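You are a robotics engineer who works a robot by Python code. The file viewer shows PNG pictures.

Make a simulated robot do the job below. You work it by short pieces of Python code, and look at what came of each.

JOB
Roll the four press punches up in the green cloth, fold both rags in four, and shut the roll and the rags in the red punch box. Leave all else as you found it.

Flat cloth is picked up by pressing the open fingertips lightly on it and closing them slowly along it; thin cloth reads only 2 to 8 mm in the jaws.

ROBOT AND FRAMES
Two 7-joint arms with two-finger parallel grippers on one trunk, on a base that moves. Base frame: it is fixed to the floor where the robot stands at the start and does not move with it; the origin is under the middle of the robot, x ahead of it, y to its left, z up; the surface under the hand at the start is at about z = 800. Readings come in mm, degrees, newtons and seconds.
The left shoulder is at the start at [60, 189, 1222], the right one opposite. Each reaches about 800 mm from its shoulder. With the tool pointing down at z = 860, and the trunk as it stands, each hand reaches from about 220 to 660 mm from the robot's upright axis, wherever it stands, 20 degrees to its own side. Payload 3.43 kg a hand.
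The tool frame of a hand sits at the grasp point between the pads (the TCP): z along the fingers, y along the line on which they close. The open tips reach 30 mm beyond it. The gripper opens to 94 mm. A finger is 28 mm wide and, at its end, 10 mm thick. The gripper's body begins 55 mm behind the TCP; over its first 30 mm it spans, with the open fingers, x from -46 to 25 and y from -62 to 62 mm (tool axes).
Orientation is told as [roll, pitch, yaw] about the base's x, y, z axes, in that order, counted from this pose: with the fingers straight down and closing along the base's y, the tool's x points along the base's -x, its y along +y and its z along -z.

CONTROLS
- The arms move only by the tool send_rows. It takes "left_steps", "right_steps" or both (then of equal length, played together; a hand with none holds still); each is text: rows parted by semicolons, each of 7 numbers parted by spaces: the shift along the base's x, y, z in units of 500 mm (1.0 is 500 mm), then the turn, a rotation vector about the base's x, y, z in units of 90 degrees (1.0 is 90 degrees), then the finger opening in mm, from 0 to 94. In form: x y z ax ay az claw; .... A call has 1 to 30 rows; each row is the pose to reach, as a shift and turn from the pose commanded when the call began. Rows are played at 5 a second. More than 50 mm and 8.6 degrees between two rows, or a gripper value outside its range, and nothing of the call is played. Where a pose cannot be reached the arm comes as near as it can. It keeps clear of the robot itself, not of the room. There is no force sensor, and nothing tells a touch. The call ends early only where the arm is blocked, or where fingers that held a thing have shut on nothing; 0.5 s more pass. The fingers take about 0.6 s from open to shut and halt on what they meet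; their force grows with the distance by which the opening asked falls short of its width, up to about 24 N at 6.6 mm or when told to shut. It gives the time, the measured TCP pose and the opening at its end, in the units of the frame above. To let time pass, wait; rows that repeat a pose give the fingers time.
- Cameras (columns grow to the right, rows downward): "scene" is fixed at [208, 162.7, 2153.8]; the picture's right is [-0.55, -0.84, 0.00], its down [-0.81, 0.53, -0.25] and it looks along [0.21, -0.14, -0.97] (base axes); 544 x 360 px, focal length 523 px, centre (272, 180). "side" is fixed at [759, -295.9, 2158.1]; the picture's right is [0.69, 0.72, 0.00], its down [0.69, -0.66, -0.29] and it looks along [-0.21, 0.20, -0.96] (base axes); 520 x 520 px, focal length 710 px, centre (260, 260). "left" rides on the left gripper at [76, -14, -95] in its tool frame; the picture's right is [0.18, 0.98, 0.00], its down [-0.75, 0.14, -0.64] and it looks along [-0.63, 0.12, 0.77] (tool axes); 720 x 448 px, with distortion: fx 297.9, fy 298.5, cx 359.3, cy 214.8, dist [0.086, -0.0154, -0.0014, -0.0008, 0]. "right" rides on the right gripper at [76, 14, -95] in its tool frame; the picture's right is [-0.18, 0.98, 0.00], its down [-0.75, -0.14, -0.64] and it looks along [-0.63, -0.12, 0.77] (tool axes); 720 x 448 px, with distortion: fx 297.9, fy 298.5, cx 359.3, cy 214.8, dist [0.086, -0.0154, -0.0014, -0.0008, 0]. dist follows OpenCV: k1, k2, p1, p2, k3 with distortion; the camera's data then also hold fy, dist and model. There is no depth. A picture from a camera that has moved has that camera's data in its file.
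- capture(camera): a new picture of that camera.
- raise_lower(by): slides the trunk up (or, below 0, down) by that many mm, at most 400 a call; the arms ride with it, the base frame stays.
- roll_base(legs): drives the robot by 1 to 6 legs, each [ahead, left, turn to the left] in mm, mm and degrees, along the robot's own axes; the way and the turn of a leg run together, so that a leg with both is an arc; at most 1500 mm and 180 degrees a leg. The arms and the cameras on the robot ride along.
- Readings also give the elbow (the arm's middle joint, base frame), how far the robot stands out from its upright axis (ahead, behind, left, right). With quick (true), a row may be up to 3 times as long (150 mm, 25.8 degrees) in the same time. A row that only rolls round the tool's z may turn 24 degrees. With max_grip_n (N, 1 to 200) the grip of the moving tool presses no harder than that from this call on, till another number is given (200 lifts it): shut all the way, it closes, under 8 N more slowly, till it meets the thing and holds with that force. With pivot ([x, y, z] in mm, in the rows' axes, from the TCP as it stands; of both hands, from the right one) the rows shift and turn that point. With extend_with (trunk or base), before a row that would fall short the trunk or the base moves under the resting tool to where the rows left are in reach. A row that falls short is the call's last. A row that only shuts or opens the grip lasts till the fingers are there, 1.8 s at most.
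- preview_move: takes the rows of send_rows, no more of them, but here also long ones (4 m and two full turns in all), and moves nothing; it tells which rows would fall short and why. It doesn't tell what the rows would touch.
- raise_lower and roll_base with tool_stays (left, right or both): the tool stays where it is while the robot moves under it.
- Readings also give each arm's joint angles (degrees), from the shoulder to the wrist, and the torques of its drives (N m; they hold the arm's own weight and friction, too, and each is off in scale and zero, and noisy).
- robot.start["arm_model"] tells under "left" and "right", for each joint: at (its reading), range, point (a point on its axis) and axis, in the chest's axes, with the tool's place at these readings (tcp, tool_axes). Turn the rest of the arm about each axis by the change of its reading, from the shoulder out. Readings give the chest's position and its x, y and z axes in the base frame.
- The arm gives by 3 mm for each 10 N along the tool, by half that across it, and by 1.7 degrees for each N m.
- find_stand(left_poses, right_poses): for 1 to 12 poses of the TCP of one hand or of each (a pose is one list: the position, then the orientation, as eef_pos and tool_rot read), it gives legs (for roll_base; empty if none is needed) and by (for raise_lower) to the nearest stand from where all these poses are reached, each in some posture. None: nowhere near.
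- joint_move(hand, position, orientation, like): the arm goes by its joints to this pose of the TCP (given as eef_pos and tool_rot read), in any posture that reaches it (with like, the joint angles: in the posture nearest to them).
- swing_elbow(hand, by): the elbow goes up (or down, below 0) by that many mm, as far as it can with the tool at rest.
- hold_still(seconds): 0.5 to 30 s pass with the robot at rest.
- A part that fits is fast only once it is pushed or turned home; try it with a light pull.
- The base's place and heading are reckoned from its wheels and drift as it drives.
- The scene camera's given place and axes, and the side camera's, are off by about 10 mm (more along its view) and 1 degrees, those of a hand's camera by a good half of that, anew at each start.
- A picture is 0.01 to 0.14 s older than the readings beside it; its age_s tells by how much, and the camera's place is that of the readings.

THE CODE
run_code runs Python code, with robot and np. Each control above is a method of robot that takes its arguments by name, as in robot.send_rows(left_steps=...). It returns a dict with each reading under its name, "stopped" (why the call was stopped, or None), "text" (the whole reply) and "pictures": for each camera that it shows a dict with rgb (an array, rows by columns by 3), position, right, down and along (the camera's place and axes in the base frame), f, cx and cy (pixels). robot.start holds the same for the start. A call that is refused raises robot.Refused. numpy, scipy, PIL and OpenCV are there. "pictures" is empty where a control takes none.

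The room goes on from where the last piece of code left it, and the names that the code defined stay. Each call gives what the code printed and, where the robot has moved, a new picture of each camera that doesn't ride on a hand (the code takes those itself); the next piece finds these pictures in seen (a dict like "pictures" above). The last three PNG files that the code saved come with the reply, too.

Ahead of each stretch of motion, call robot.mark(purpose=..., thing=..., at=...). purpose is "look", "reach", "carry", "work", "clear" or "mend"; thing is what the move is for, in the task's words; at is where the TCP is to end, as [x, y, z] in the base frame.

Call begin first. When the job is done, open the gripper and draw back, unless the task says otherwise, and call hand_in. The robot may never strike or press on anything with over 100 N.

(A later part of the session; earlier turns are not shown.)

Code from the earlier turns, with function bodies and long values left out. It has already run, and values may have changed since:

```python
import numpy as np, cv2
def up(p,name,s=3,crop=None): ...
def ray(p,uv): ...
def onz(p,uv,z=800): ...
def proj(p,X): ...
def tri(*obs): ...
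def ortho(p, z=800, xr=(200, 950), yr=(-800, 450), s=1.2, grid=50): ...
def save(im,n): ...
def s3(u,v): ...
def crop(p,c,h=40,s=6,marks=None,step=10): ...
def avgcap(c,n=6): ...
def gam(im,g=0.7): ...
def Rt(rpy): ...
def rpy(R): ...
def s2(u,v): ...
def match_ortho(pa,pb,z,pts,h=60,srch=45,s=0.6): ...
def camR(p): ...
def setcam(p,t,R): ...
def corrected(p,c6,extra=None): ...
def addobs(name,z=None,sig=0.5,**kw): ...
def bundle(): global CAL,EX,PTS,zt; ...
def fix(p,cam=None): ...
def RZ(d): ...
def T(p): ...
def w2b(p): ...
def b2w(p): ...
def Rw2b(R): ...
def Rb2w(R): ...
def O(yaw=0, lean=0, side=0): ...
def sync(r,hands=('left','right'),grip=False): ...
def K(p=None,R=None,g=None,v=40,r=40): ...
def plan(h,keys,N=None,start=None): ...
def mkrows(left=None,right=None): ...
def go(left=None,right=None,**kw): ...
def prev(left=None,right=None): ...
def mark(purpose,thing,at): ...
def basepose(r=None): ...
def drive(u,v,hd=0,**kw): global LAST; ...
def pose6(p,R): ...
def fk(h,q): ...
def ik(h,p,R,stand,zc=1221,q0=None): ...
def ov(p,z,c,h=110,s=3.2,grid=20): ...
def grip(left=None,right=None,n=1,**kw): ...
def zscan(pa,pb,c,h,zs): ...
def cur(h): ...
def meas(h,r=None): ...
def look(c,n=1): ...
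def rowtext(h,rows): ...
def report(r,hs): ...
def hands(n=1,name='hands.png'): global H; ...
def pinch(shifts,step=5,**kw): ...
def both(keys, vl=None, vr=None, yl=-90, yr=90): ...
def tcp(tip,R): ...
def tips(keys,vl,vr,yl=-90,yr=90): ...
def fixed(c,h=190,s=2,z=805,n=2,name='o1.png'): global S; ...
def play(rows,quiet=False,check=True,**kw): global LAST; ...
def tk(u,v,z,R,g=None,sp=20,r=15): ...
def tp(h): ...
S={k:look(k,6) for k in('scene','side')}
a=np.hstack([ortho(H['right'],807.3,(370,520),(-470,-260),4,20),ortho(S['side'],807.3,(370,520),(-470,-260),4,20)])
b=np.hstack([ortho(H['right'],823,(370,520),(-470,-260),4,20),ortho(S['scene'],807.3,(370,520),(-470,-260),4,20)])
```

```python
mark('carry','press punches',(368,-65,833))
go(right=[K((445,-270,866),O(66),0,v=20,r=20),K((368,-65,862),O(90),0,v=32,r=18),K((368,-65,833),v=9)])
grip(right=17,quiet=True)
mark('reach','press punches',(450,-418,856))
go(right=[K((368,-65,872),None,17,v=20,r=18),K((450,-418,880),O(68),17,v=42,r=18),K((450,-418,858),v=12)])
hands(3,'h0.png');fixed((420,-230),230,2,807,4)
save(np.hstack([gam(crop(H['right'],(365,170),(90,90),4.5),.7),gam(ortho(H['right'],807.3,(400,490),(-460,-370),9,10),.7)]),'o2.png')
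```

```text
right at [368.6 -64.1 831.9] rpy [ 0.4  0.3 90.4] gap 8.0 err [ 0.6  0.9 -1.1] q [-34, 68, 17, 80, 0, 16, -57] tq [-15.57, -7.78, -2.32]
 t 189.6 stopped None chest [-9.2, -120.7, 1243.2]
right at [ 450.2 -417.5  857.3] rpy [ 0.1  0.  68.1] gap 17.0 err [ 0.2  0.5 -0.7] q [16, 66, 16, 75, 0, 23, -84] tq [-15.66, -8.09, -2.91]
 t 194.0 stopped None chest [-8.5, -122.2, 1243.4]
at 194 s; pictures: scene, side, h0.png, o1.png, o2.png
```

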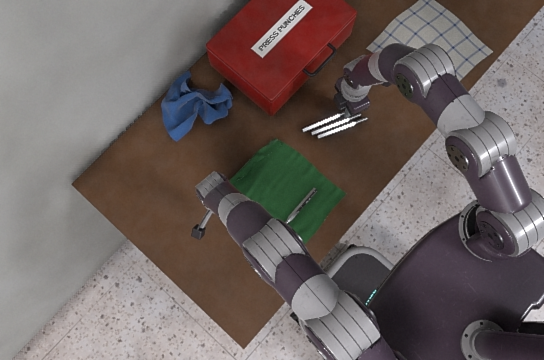

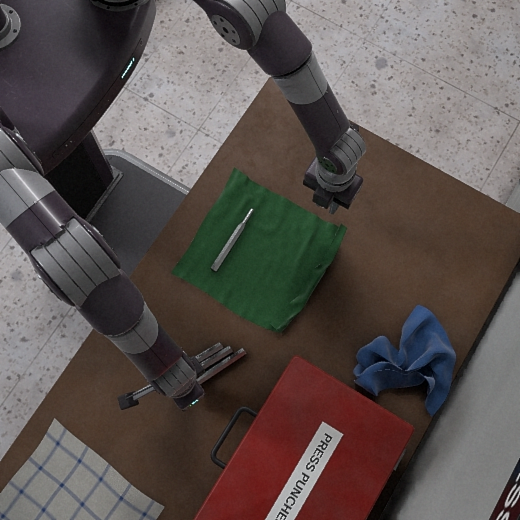

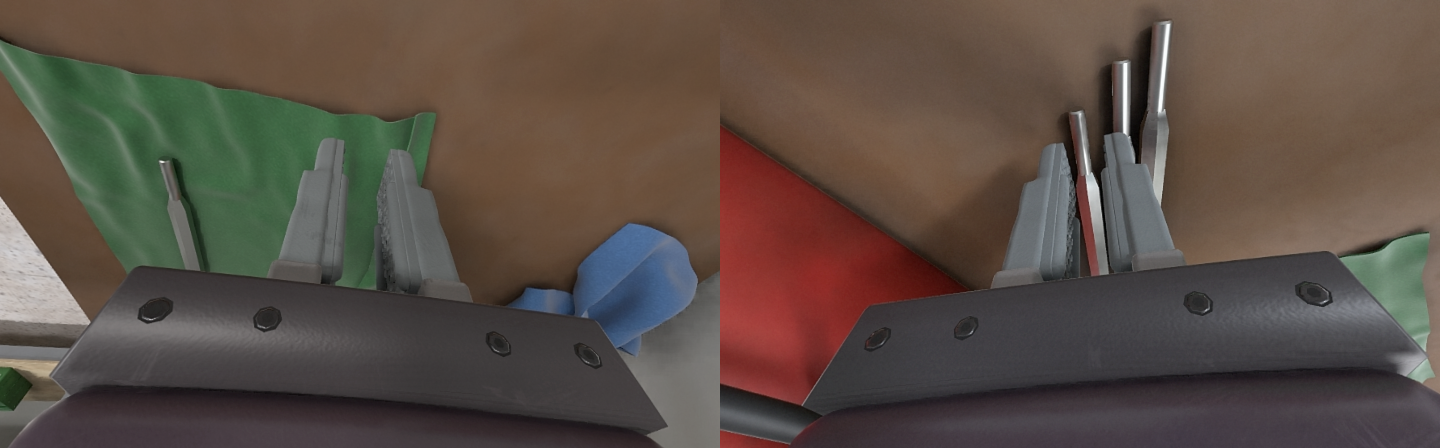

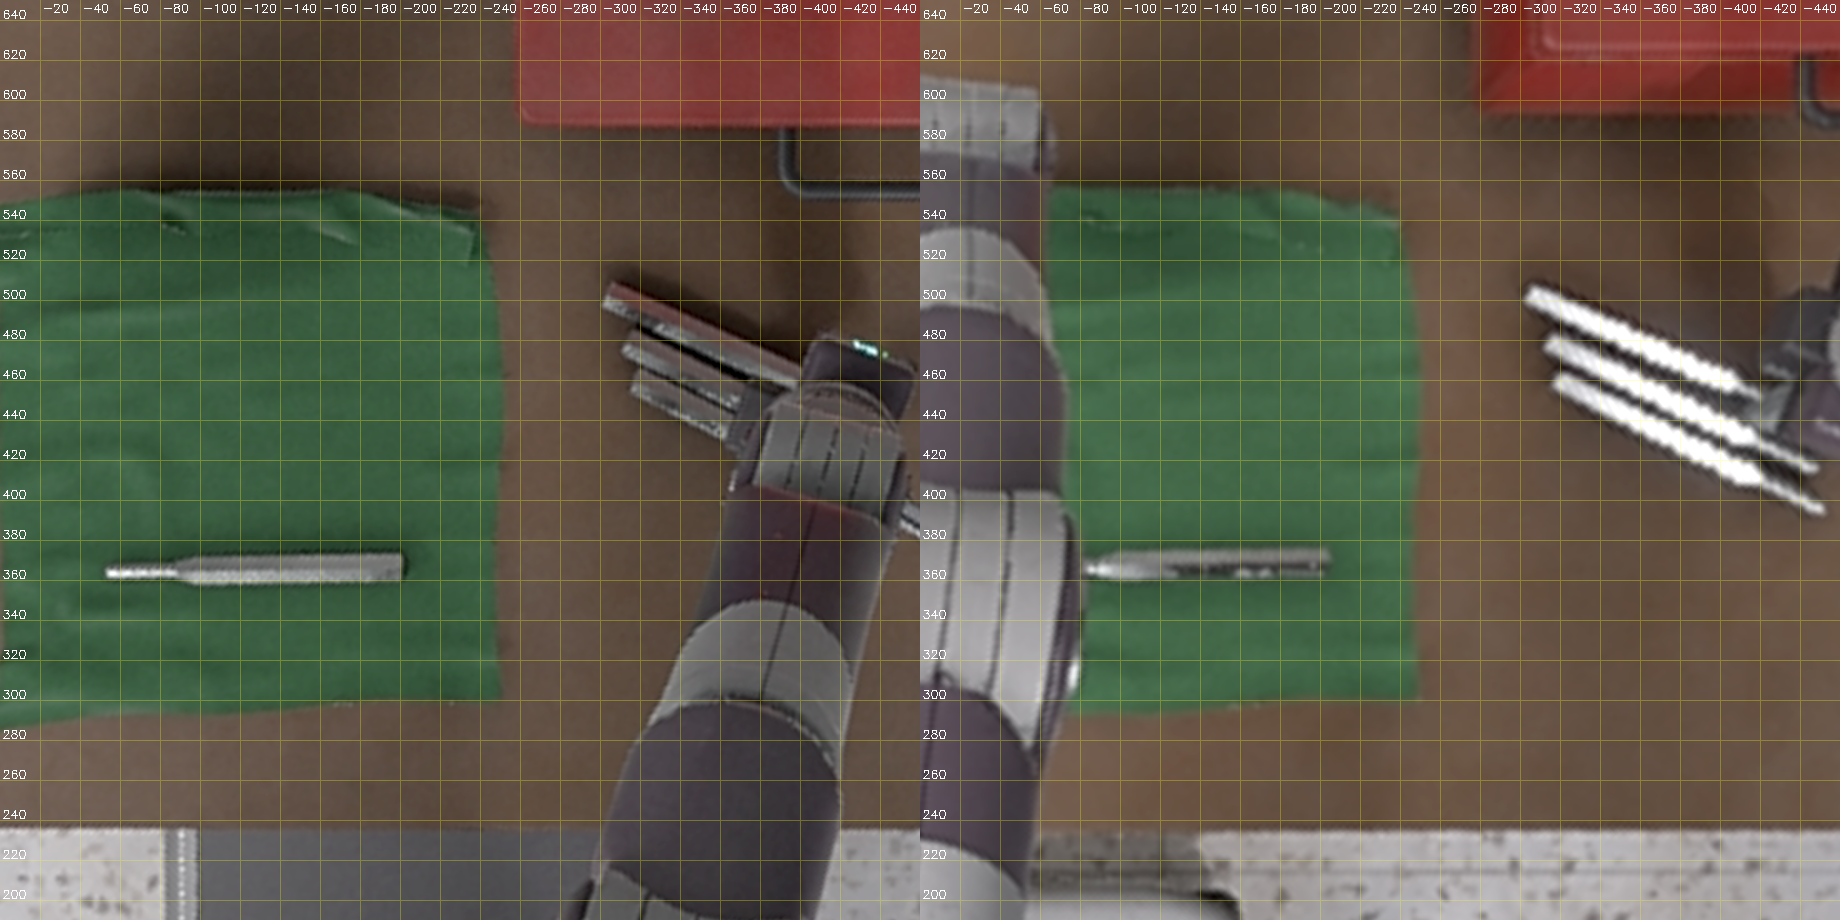

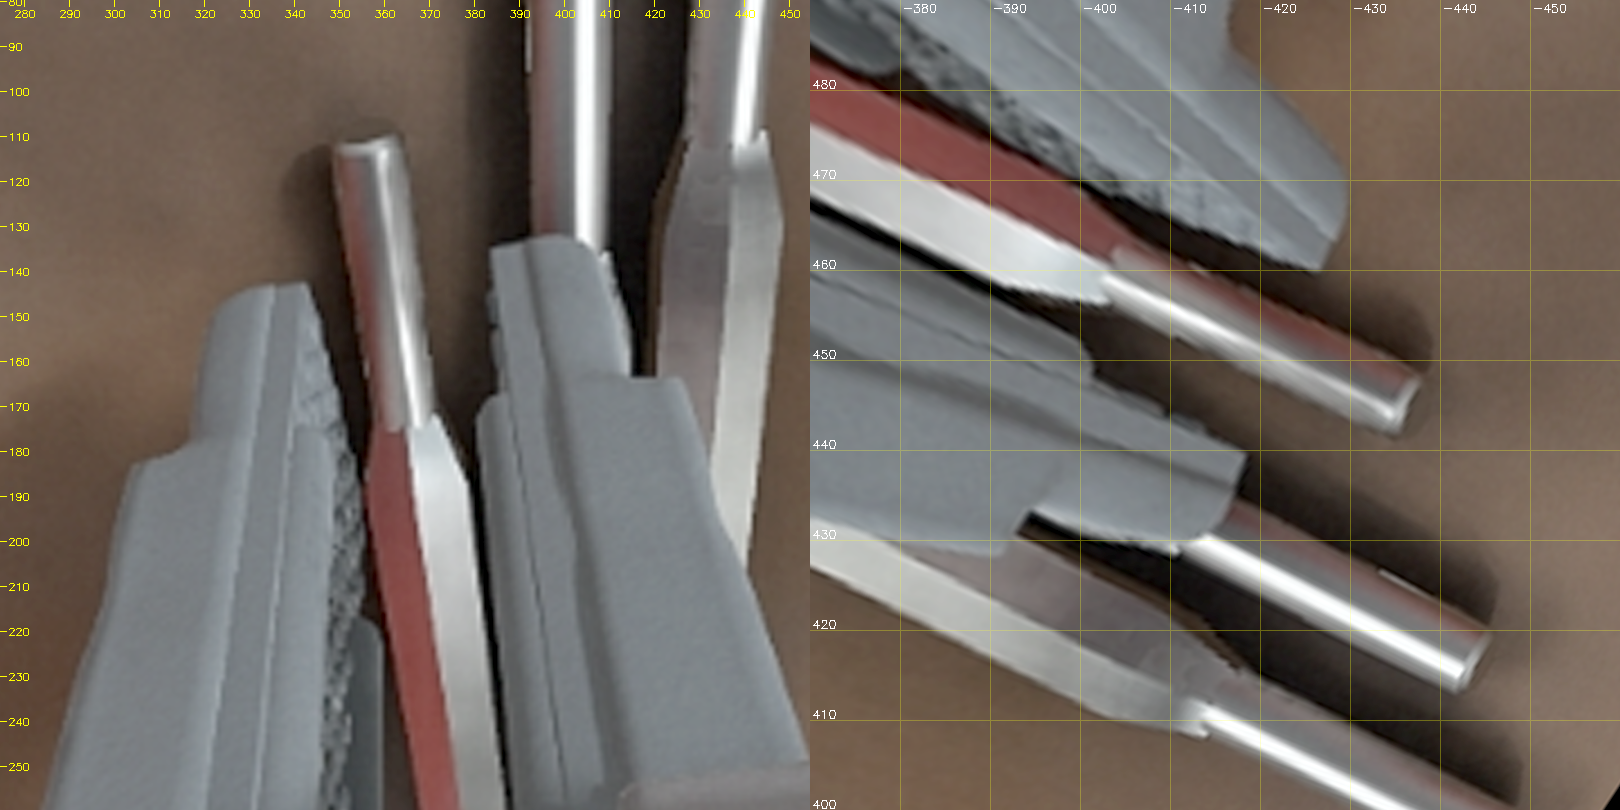

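```python
go(right=[K((453.6,-422.2,848),O(66.5),17,v=9,r=3),K((453.6,-422.2,831.8),v=8)])
grip(right=0,n=2)
mark('carry','press punches',(436,-177,833))
go(right=[K((455,-422,852),v=9)])
hands(2,'h0.png')
```

```text
right at [ 454.5 -421.   830.6] rpy [ 0.3  0.  66.9] gap 17.0 err [ 0.9  1.2 -1.2] q [16, 72, 15, 70, 0, 23, -84] tq [-15.59, -7.95, -2.48]
 t 195.5 stopped None chest [-8.3, -122.1, 1243.3]
right at [ 454.  -421.4  830.8] rpy [ 0.3  0.  66.3] gap 8.0 err [ 0.4  0.8 -1. ] q [16, 72, 15, 70, 0, 23, -83] tq [-14.61, -8.51, -2.94]
 t 196.4 stopped None chest [-8.5, -122.1, 1243.4]
right at [ 456.  -420.8  850.8] rpy [ 0.3  0.1 66.4] gap 8.0 err [ 1.   1.2 -1.2] q [16, 68, 15, 73, 0, 24, -83] tq [-15.67, -9.03, -3.56]
 t 197.6 stopped None chest [-8.3, -122.1, 1243.4]
at 198 s; pictures: scene, side, h0.png
```

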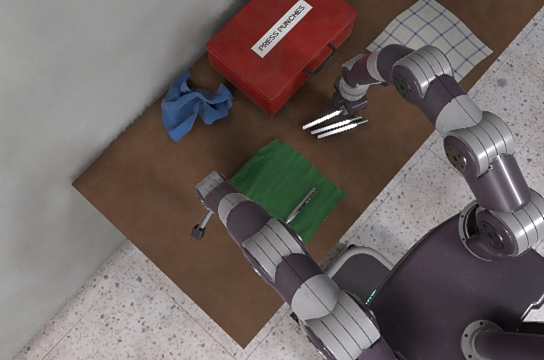

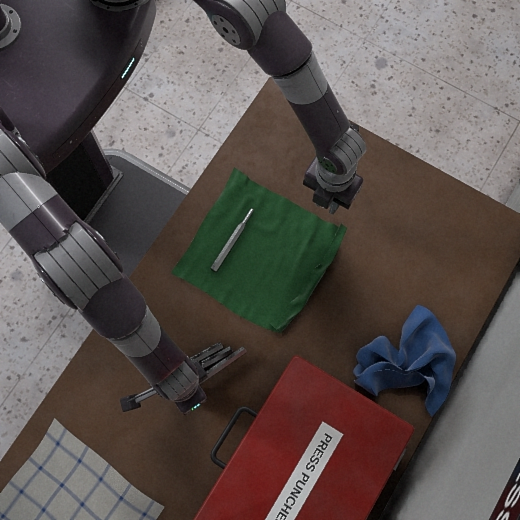

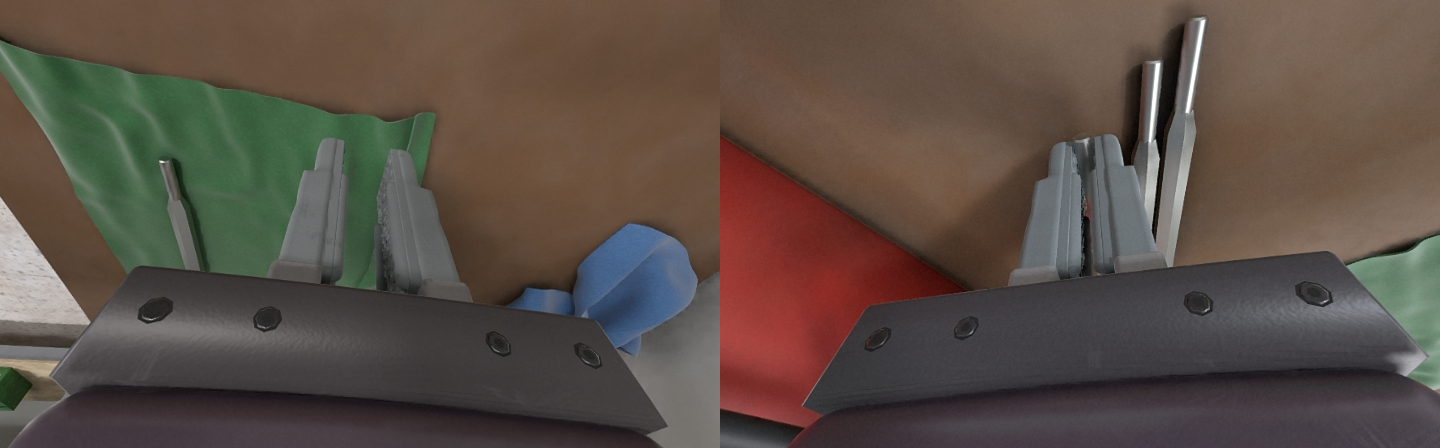

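```python
go(right=[K((452,-405,868),O(68),0,v=20,r=20),K((394,-179,862),O(90),0,v=32,r=18),K((394,-179,833.2),v=9)])
go(right=[K((395.5,-179,833.2),None,16,v=9)],quiet=True)
mark('reach','press punches',(445,-368,860))
go(right=[K((395.5,-179,872),None,16,v=20,r=18),K((446,-368,880),O(64),46,v=42,r=18),K((446,-368,860),v=12)])
hands(3,'h0.png');fixed((420,-230),230,2,807,4)
save(np.hstack([gam(crop(H['right'],(365,130),(110,110),3.8),.7),gam(ortho(H['right'],809,(385,504),(-450,-300),7,10),.7)[:833].repeat(1,0)[:833] if False else cv2.resize(gam(ortho(H['right'],809,(385,504),(-450,-300),7,10),.7),(1054,836))]),'o2.png')
```

```text
right at [ 394.2 -178.6  832.3] rpy [ 0.   0.1 90.1] gap 8.0 err [ 0.2  0.4 -0.9] q [-17, 63, 24, 83, -1, 11, -72] tq [-14.17, -7.18, -1.94]
 t 201.2 stopped None chest [-8.8, -121.3, 1243.2]
right at [ 446.5 -367.6  858.6] rpy [ 0.2  0.1 64.3] gap 45.4 err [ 0.5  0.4 -1.4] q [10, 63, 20, 77, 0, 20, -74] tq [-14.68, -8.1, -2.63]
 t 204.8 stopped None chest [-8.5, -121.9, 1243.3]
at 205 s; pictures: scene, side, h0.png, o1.png, o2.png
```

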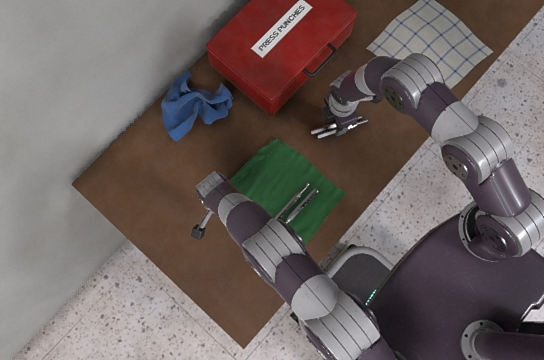

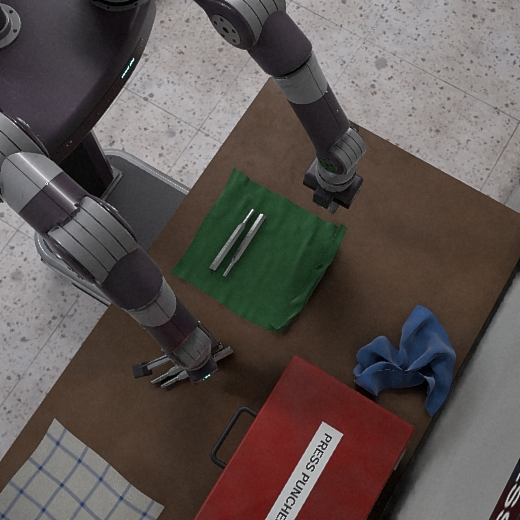

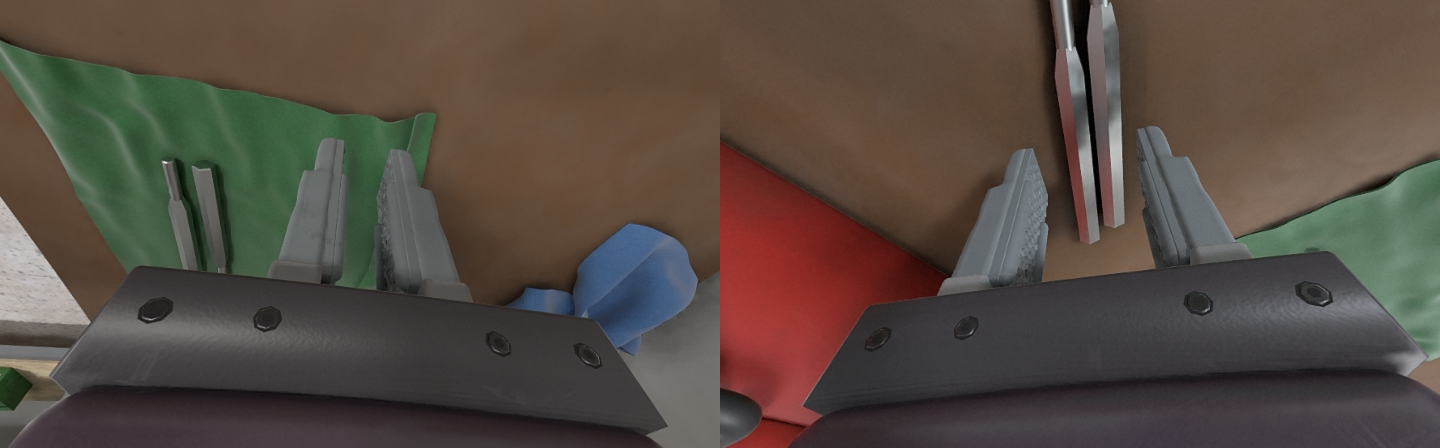

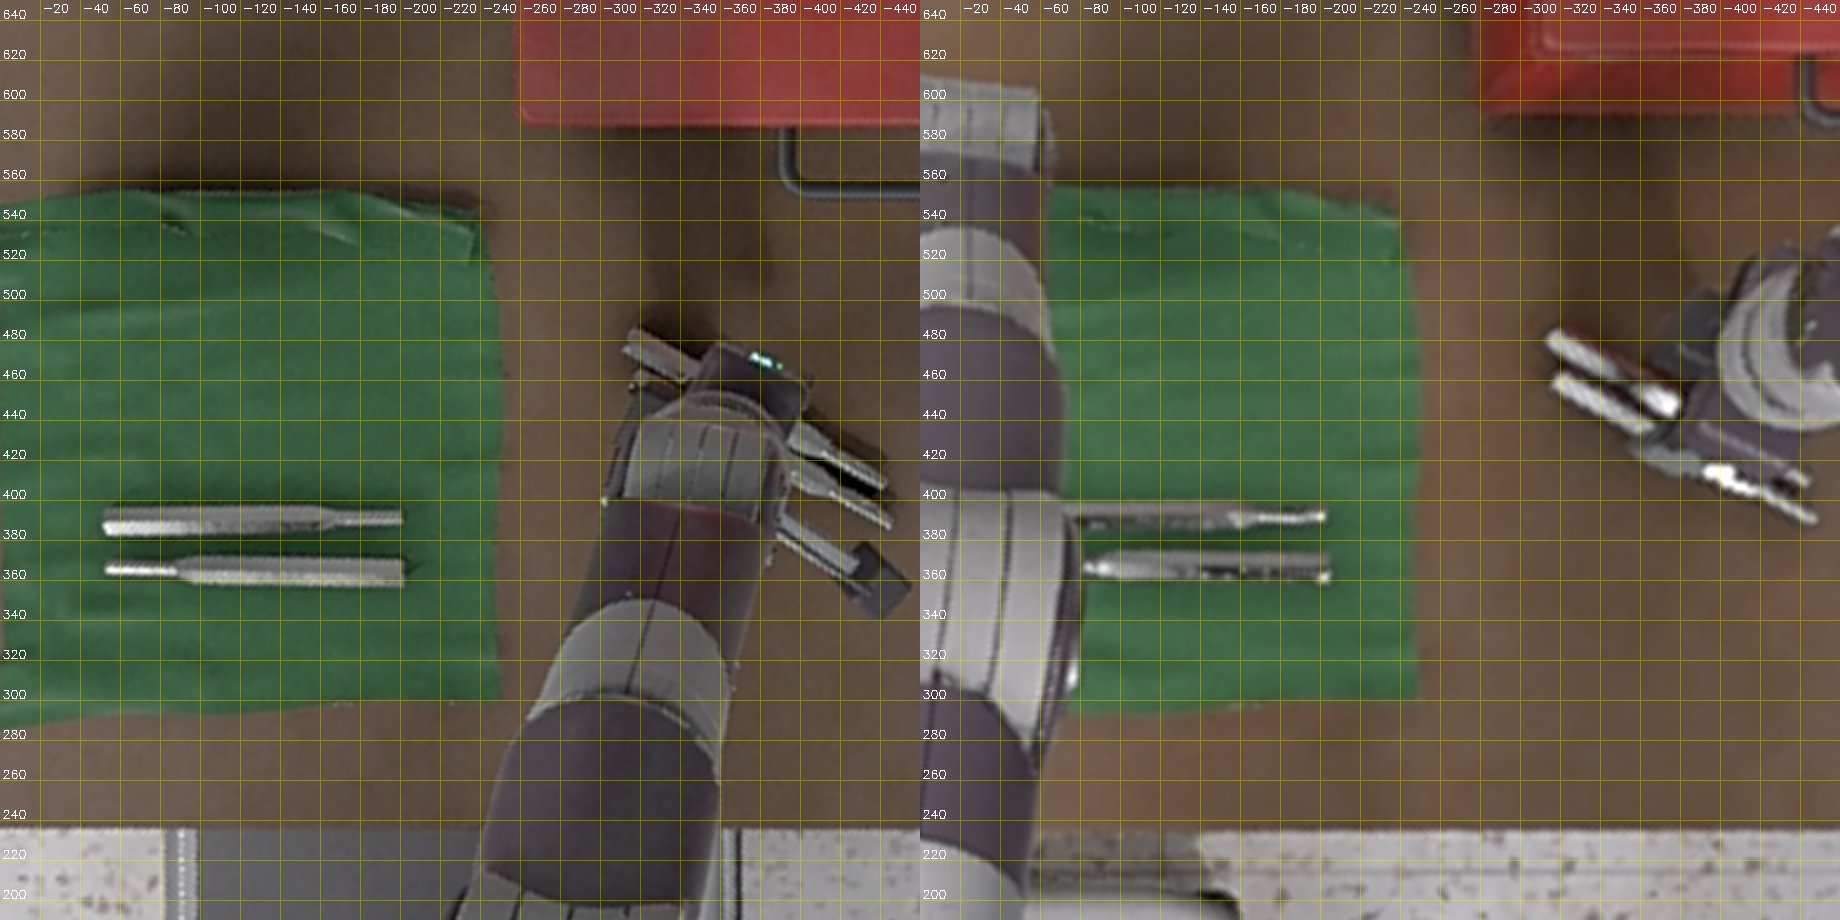

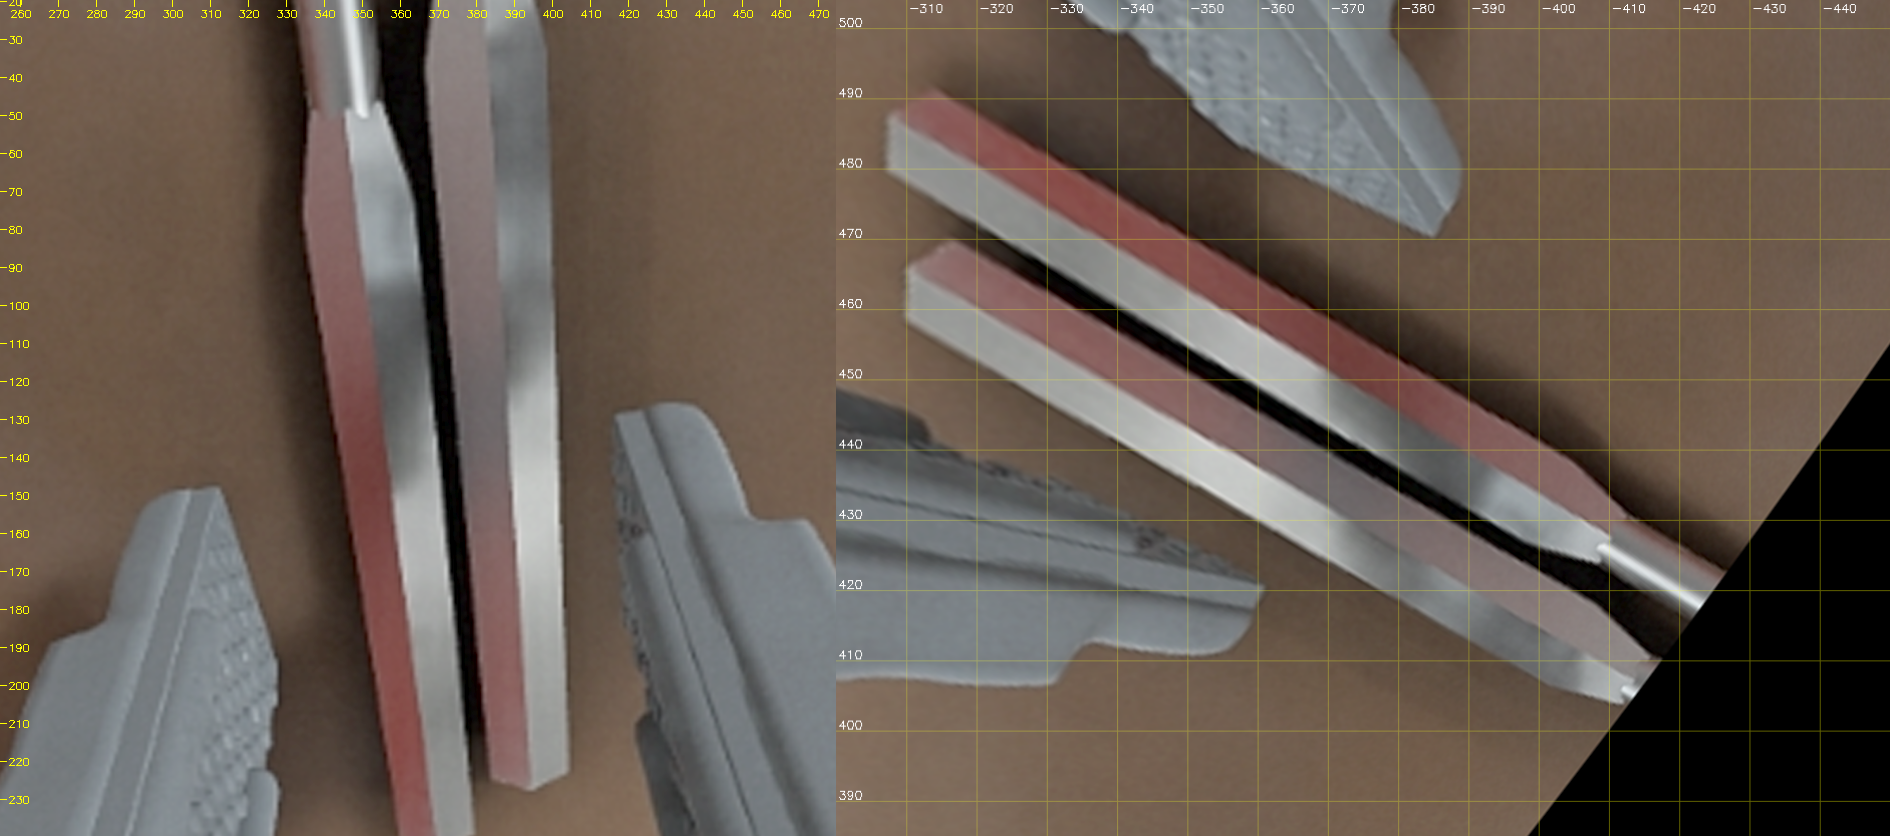

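```python
go(right=[K((445,-364,850),O(60.5),46,v=9,r=3),K((445,-364,831.9),v=8)])
p,R,g=cur('right')
play({'right':[(p,R,gg) for gg in(40,35,30,25,0,0)]})
mark('carry','press punches',(430,-106,833))
go(right=[K((445,-364,848),v=8)])
hands(2,'h0.png')
```

```text
right at [ 445.3 -363.5  830.8] rpy [ 0.5  0.2 60.6] gap 45.4 err [ 0.3  0.5 -1.1] q [9, 68, 20, 74, 0, 19, -70] tq [-15.28, -7.75, -2.23]
 t 206.1 stopped None chest [-8.4, -121.9, 1243.3]
right at [ 446.  -363.5  832.8] rpy [ 0.2  0.3 60.6] gap 27.2 err [1.  0.5 0.9] q [9, 67, 20, 74, -1, 19, -69] tq [-12.84, -6.43, -1.6]
 t 212.7 stopped None chest [-8.7, -121.9, 1243.4]
right at [ 445.2 -363.4  846.4] rpy [ 0.4  0.3 60.6] gap 26.9 err [ 0.2  0.6 -1.6] q [9, 65, 20, 76, 0, 20, -70] tq [-15.39, -8.71, -2.98]
 t 214.1 stopped None chest [-8.2, -121.9, 1243.3]
at 215 s; pictures: scene, side, h0.png
```

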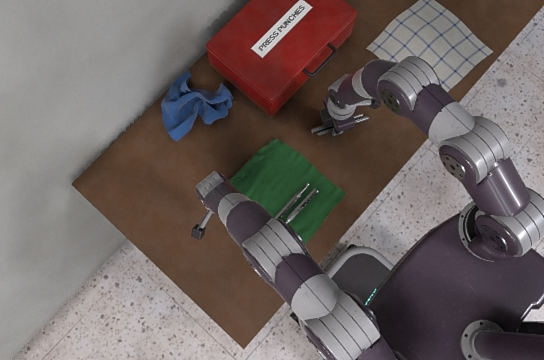

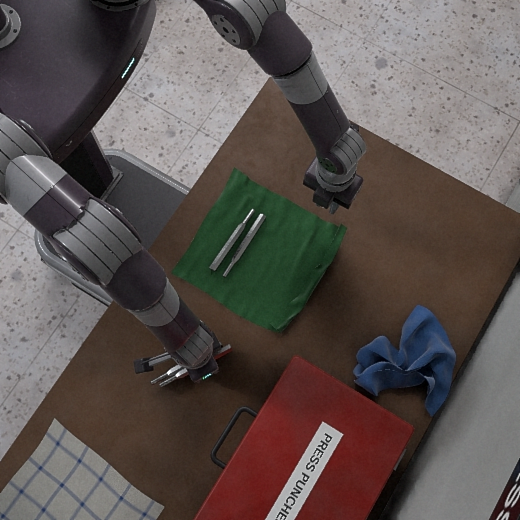

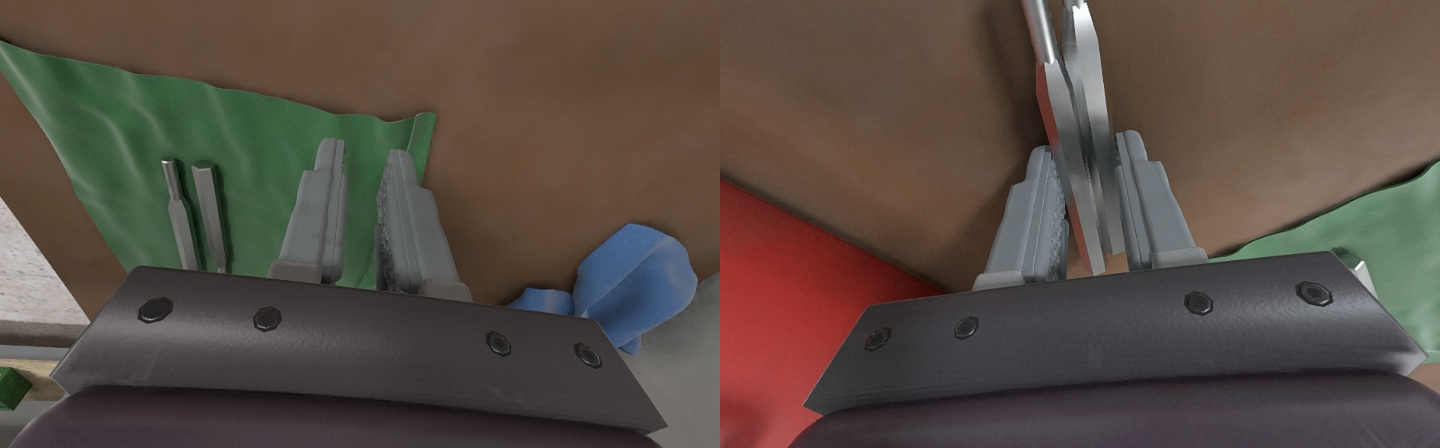

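```python
go(right=[K((444,-350,856),O(62),0,v=16,r=10),K((429,-108,854),O(90),0,v=32,r=12),K((429,-108,834.6),v=9)])
go(right=[K((430,-108,834.6),None,35,v=9)],quiet=True)
mark('work','press punches',(404,-121,834))
go(right=[K((430,-110,860),None,35,v=14,r=8),K((404,-123,860),None,94,v=20)])
hands(3,'h0.png')
save(gam(np.hstack([ortho(H['left'],809,(330,480),(-230,-20),4.4,10),ortho(H['right'],809,(330,480),(-230,-20),4.4,10)]),.7),'o2.png')
```

```text
right at [ 429.5 -106.6  834.1] rpy [ 0.3  0.2 90.1] gap 26.6 err [ 0.5  1.4 -0.5] q [-25, 69, 18, 69, 0, 23, -65] tq [-14.11, -8.15, -3.67]
 t 219.7 stopped None chest [-9.1, -121.1, 1243.2]
right at [ 404.6 -122.7  859.5] rpy [ 0.2  0.1 90.1] gap 94.1 err [ 0.6  0.3 -0.5] q [-24, 60, 23, 79, 0, 18, -66] tq [-14.01, -7.89, -2.8]
 t 226.9 stopped None chest [-9.1, -121.1, 1243.1]
at 227 s; pictures: scene, side, h0.png, o2.png
```

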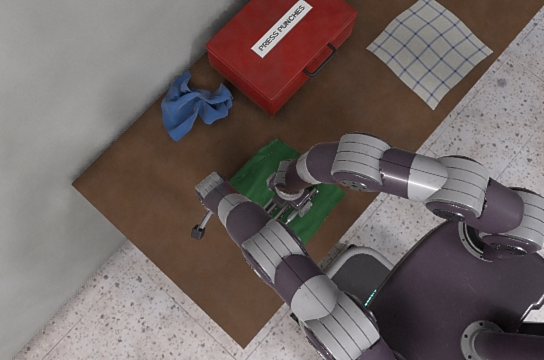

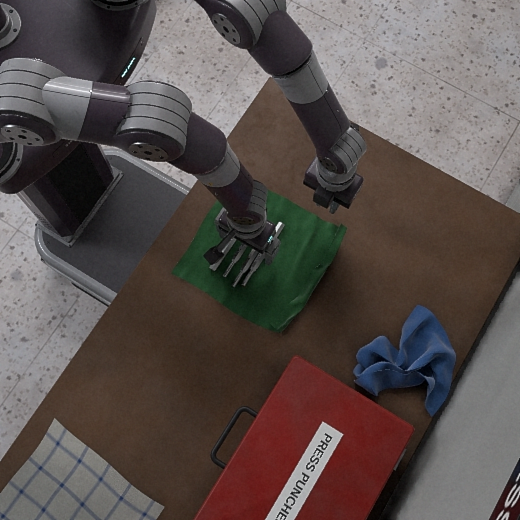

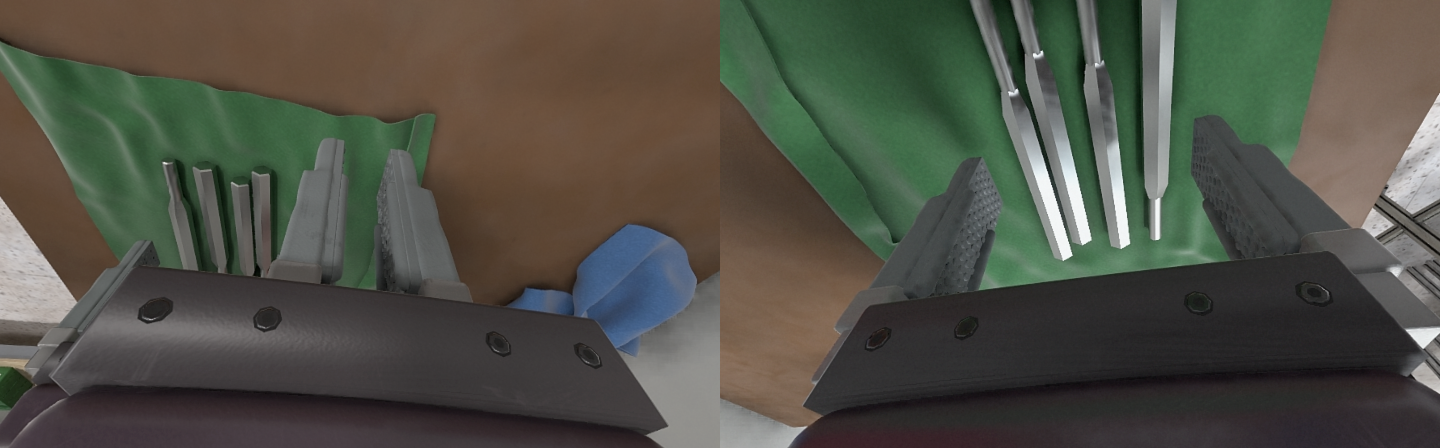

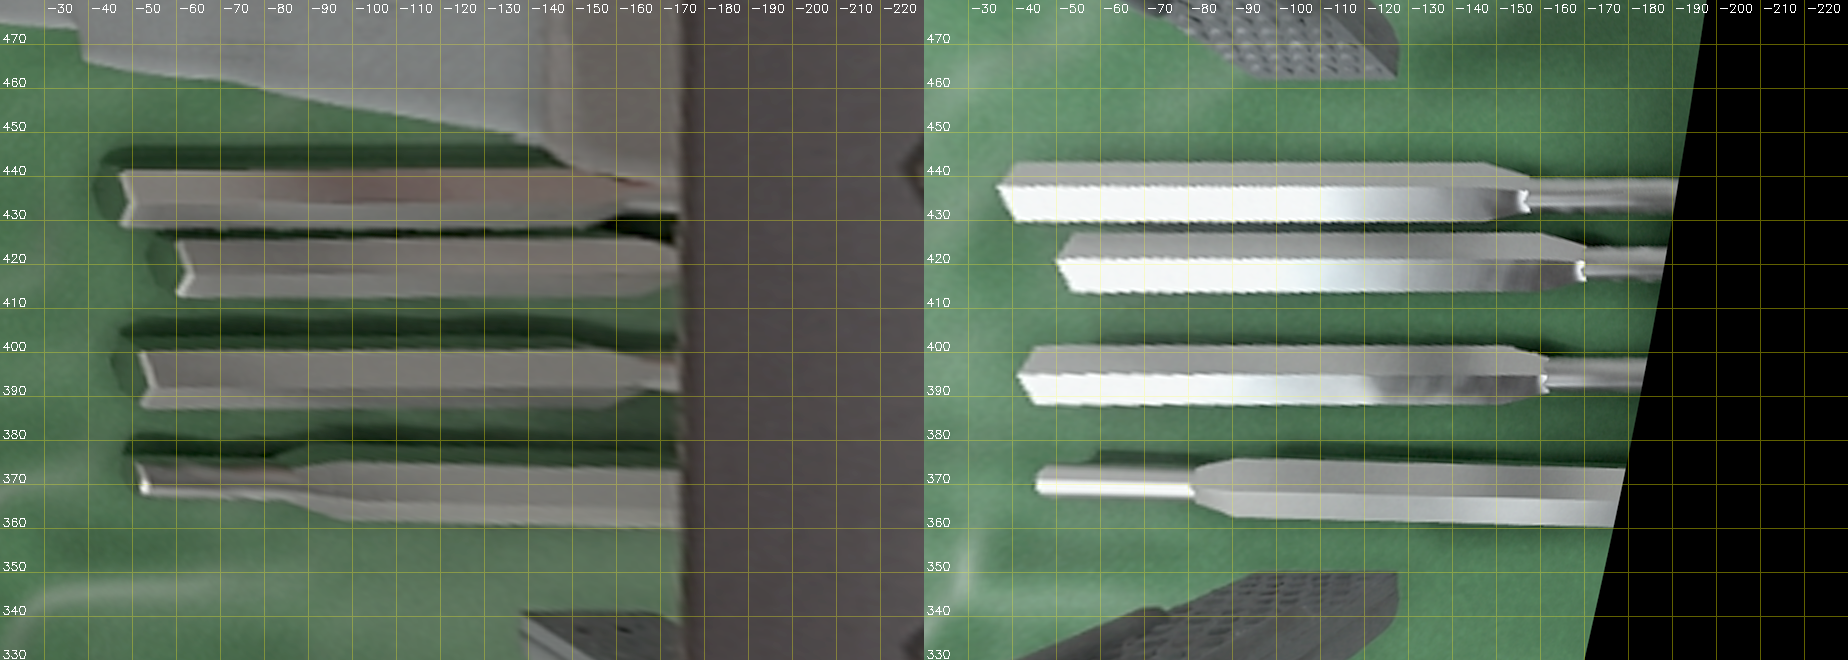

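```python
go(right=[K((402.5,-123,848),None,94,v=10,r=3),K((402.5,-123,834.3),v=8)],quiet=True)
p,R,g=cur('right')
play({'right':[(p+np.array([-.3*(i+1),0,0]),R,gg) for i,gg in enumerate((88,82,76,70,64,58))]})
hands(2,'h0.png')
save(gam(np.hstack([ortho(H['left'],809,(330,480),(-230,-20),4.4,10),ortho(H['right'],809,(330,480),(-230,-20),4.4,10)]),.7),'o2.png')
```

```text
right at [ 401.3 -122.5  833.1] rpy [ 0.5  0.3 90.1] gap 59.2 err [ 0.6  0.5 -1.2] q [-24, 65, 23, 76, 0, 17, -66] tq [-14.87, -7.62, -2.21]
 t 230.2 stopped None chest [-9.0, -121.2, 1243.1]
at 230 s; pictures: scene, side, h0.png, o2.png
```

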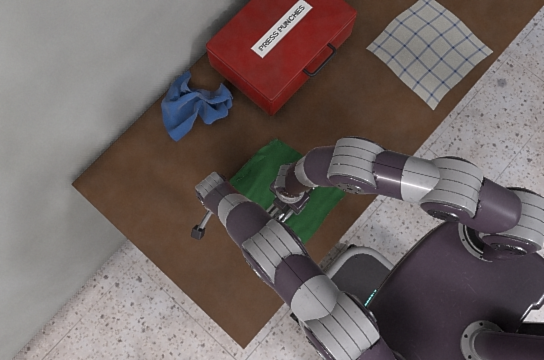

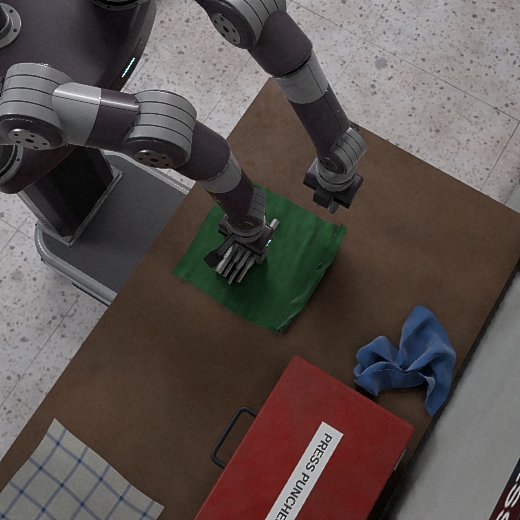

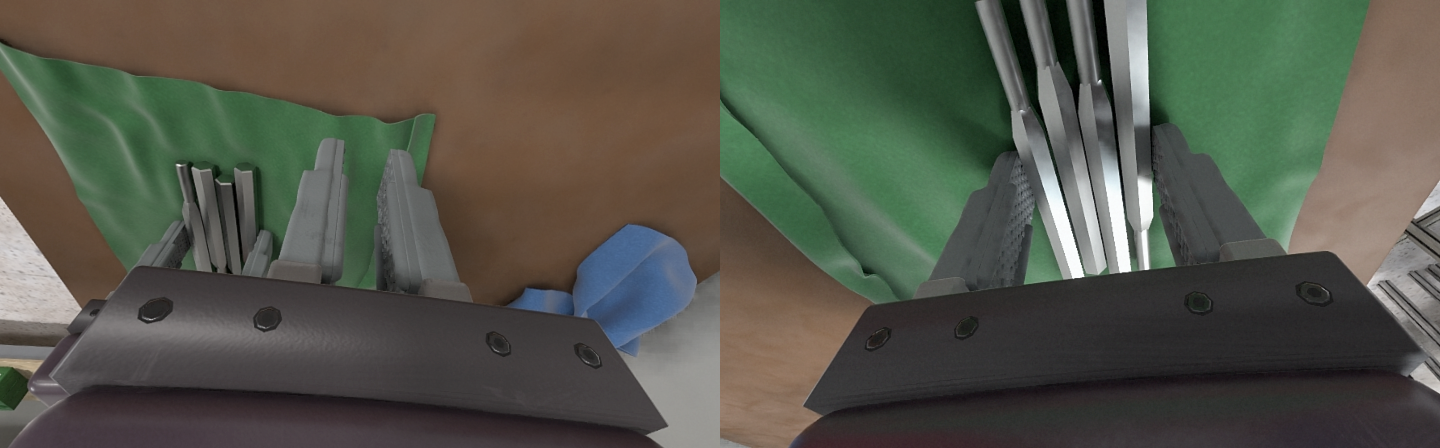

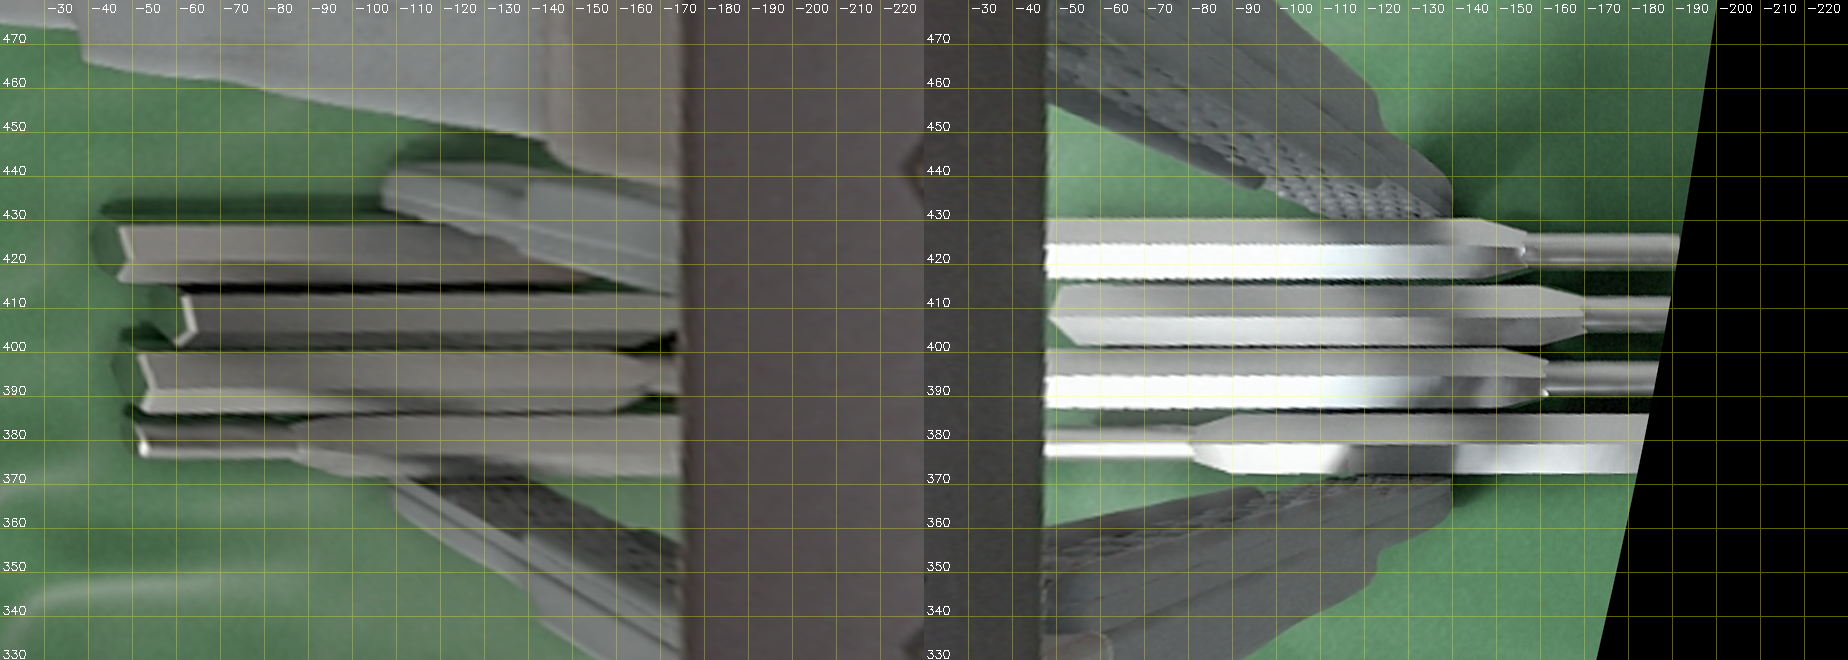

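```python
go(right=[K((400.7,-123,835),None,66,v=9)],quiet=True)
mark('reach','green cloth',(304,-9,860))
Lk=[K((440,10,905),O(-105),22,v=40,r=30),K((304,-9,858),O(-135),24,v=30)]
Rk=[K((400,-125,866),None,66,v=16,r=12),K((320,-229,858),O(135),24,v=30)]
go(Lk,Rk)
hands(3,'h0.png')
save(gam(np.hstack([ortho(H['left'],802.6,(260,380),(-90,40),7,10),ortho(H['right'],802.6,(270,390),(-280,-150),7,10)]),.7),'o2.png')
```

```text
left at [304.4  -9.1 857.5] rpy [   0.3   -0.1 -135. ] gap 22.4 err [ 0.4 -0.1 -0.5] q [-18, 32, 63, 81, 3, 3, -121] tq [-10.92, -7.27, -1.58]
right at [ 320.7 -229.1  857.6] rpy [  0.1  -0.1 134.9] gap 24.0 err [ 0.7 -0.1 -0.4] q [-12, 44, 44, 92, -15, 0, -108] tq [-11.51, -6.54, -1.22]
 t 233.7 stopped None chest [-9.9, -122.0, 1243.5]
at 234 s; pictures: scene, side, h0.png, o2.png
```

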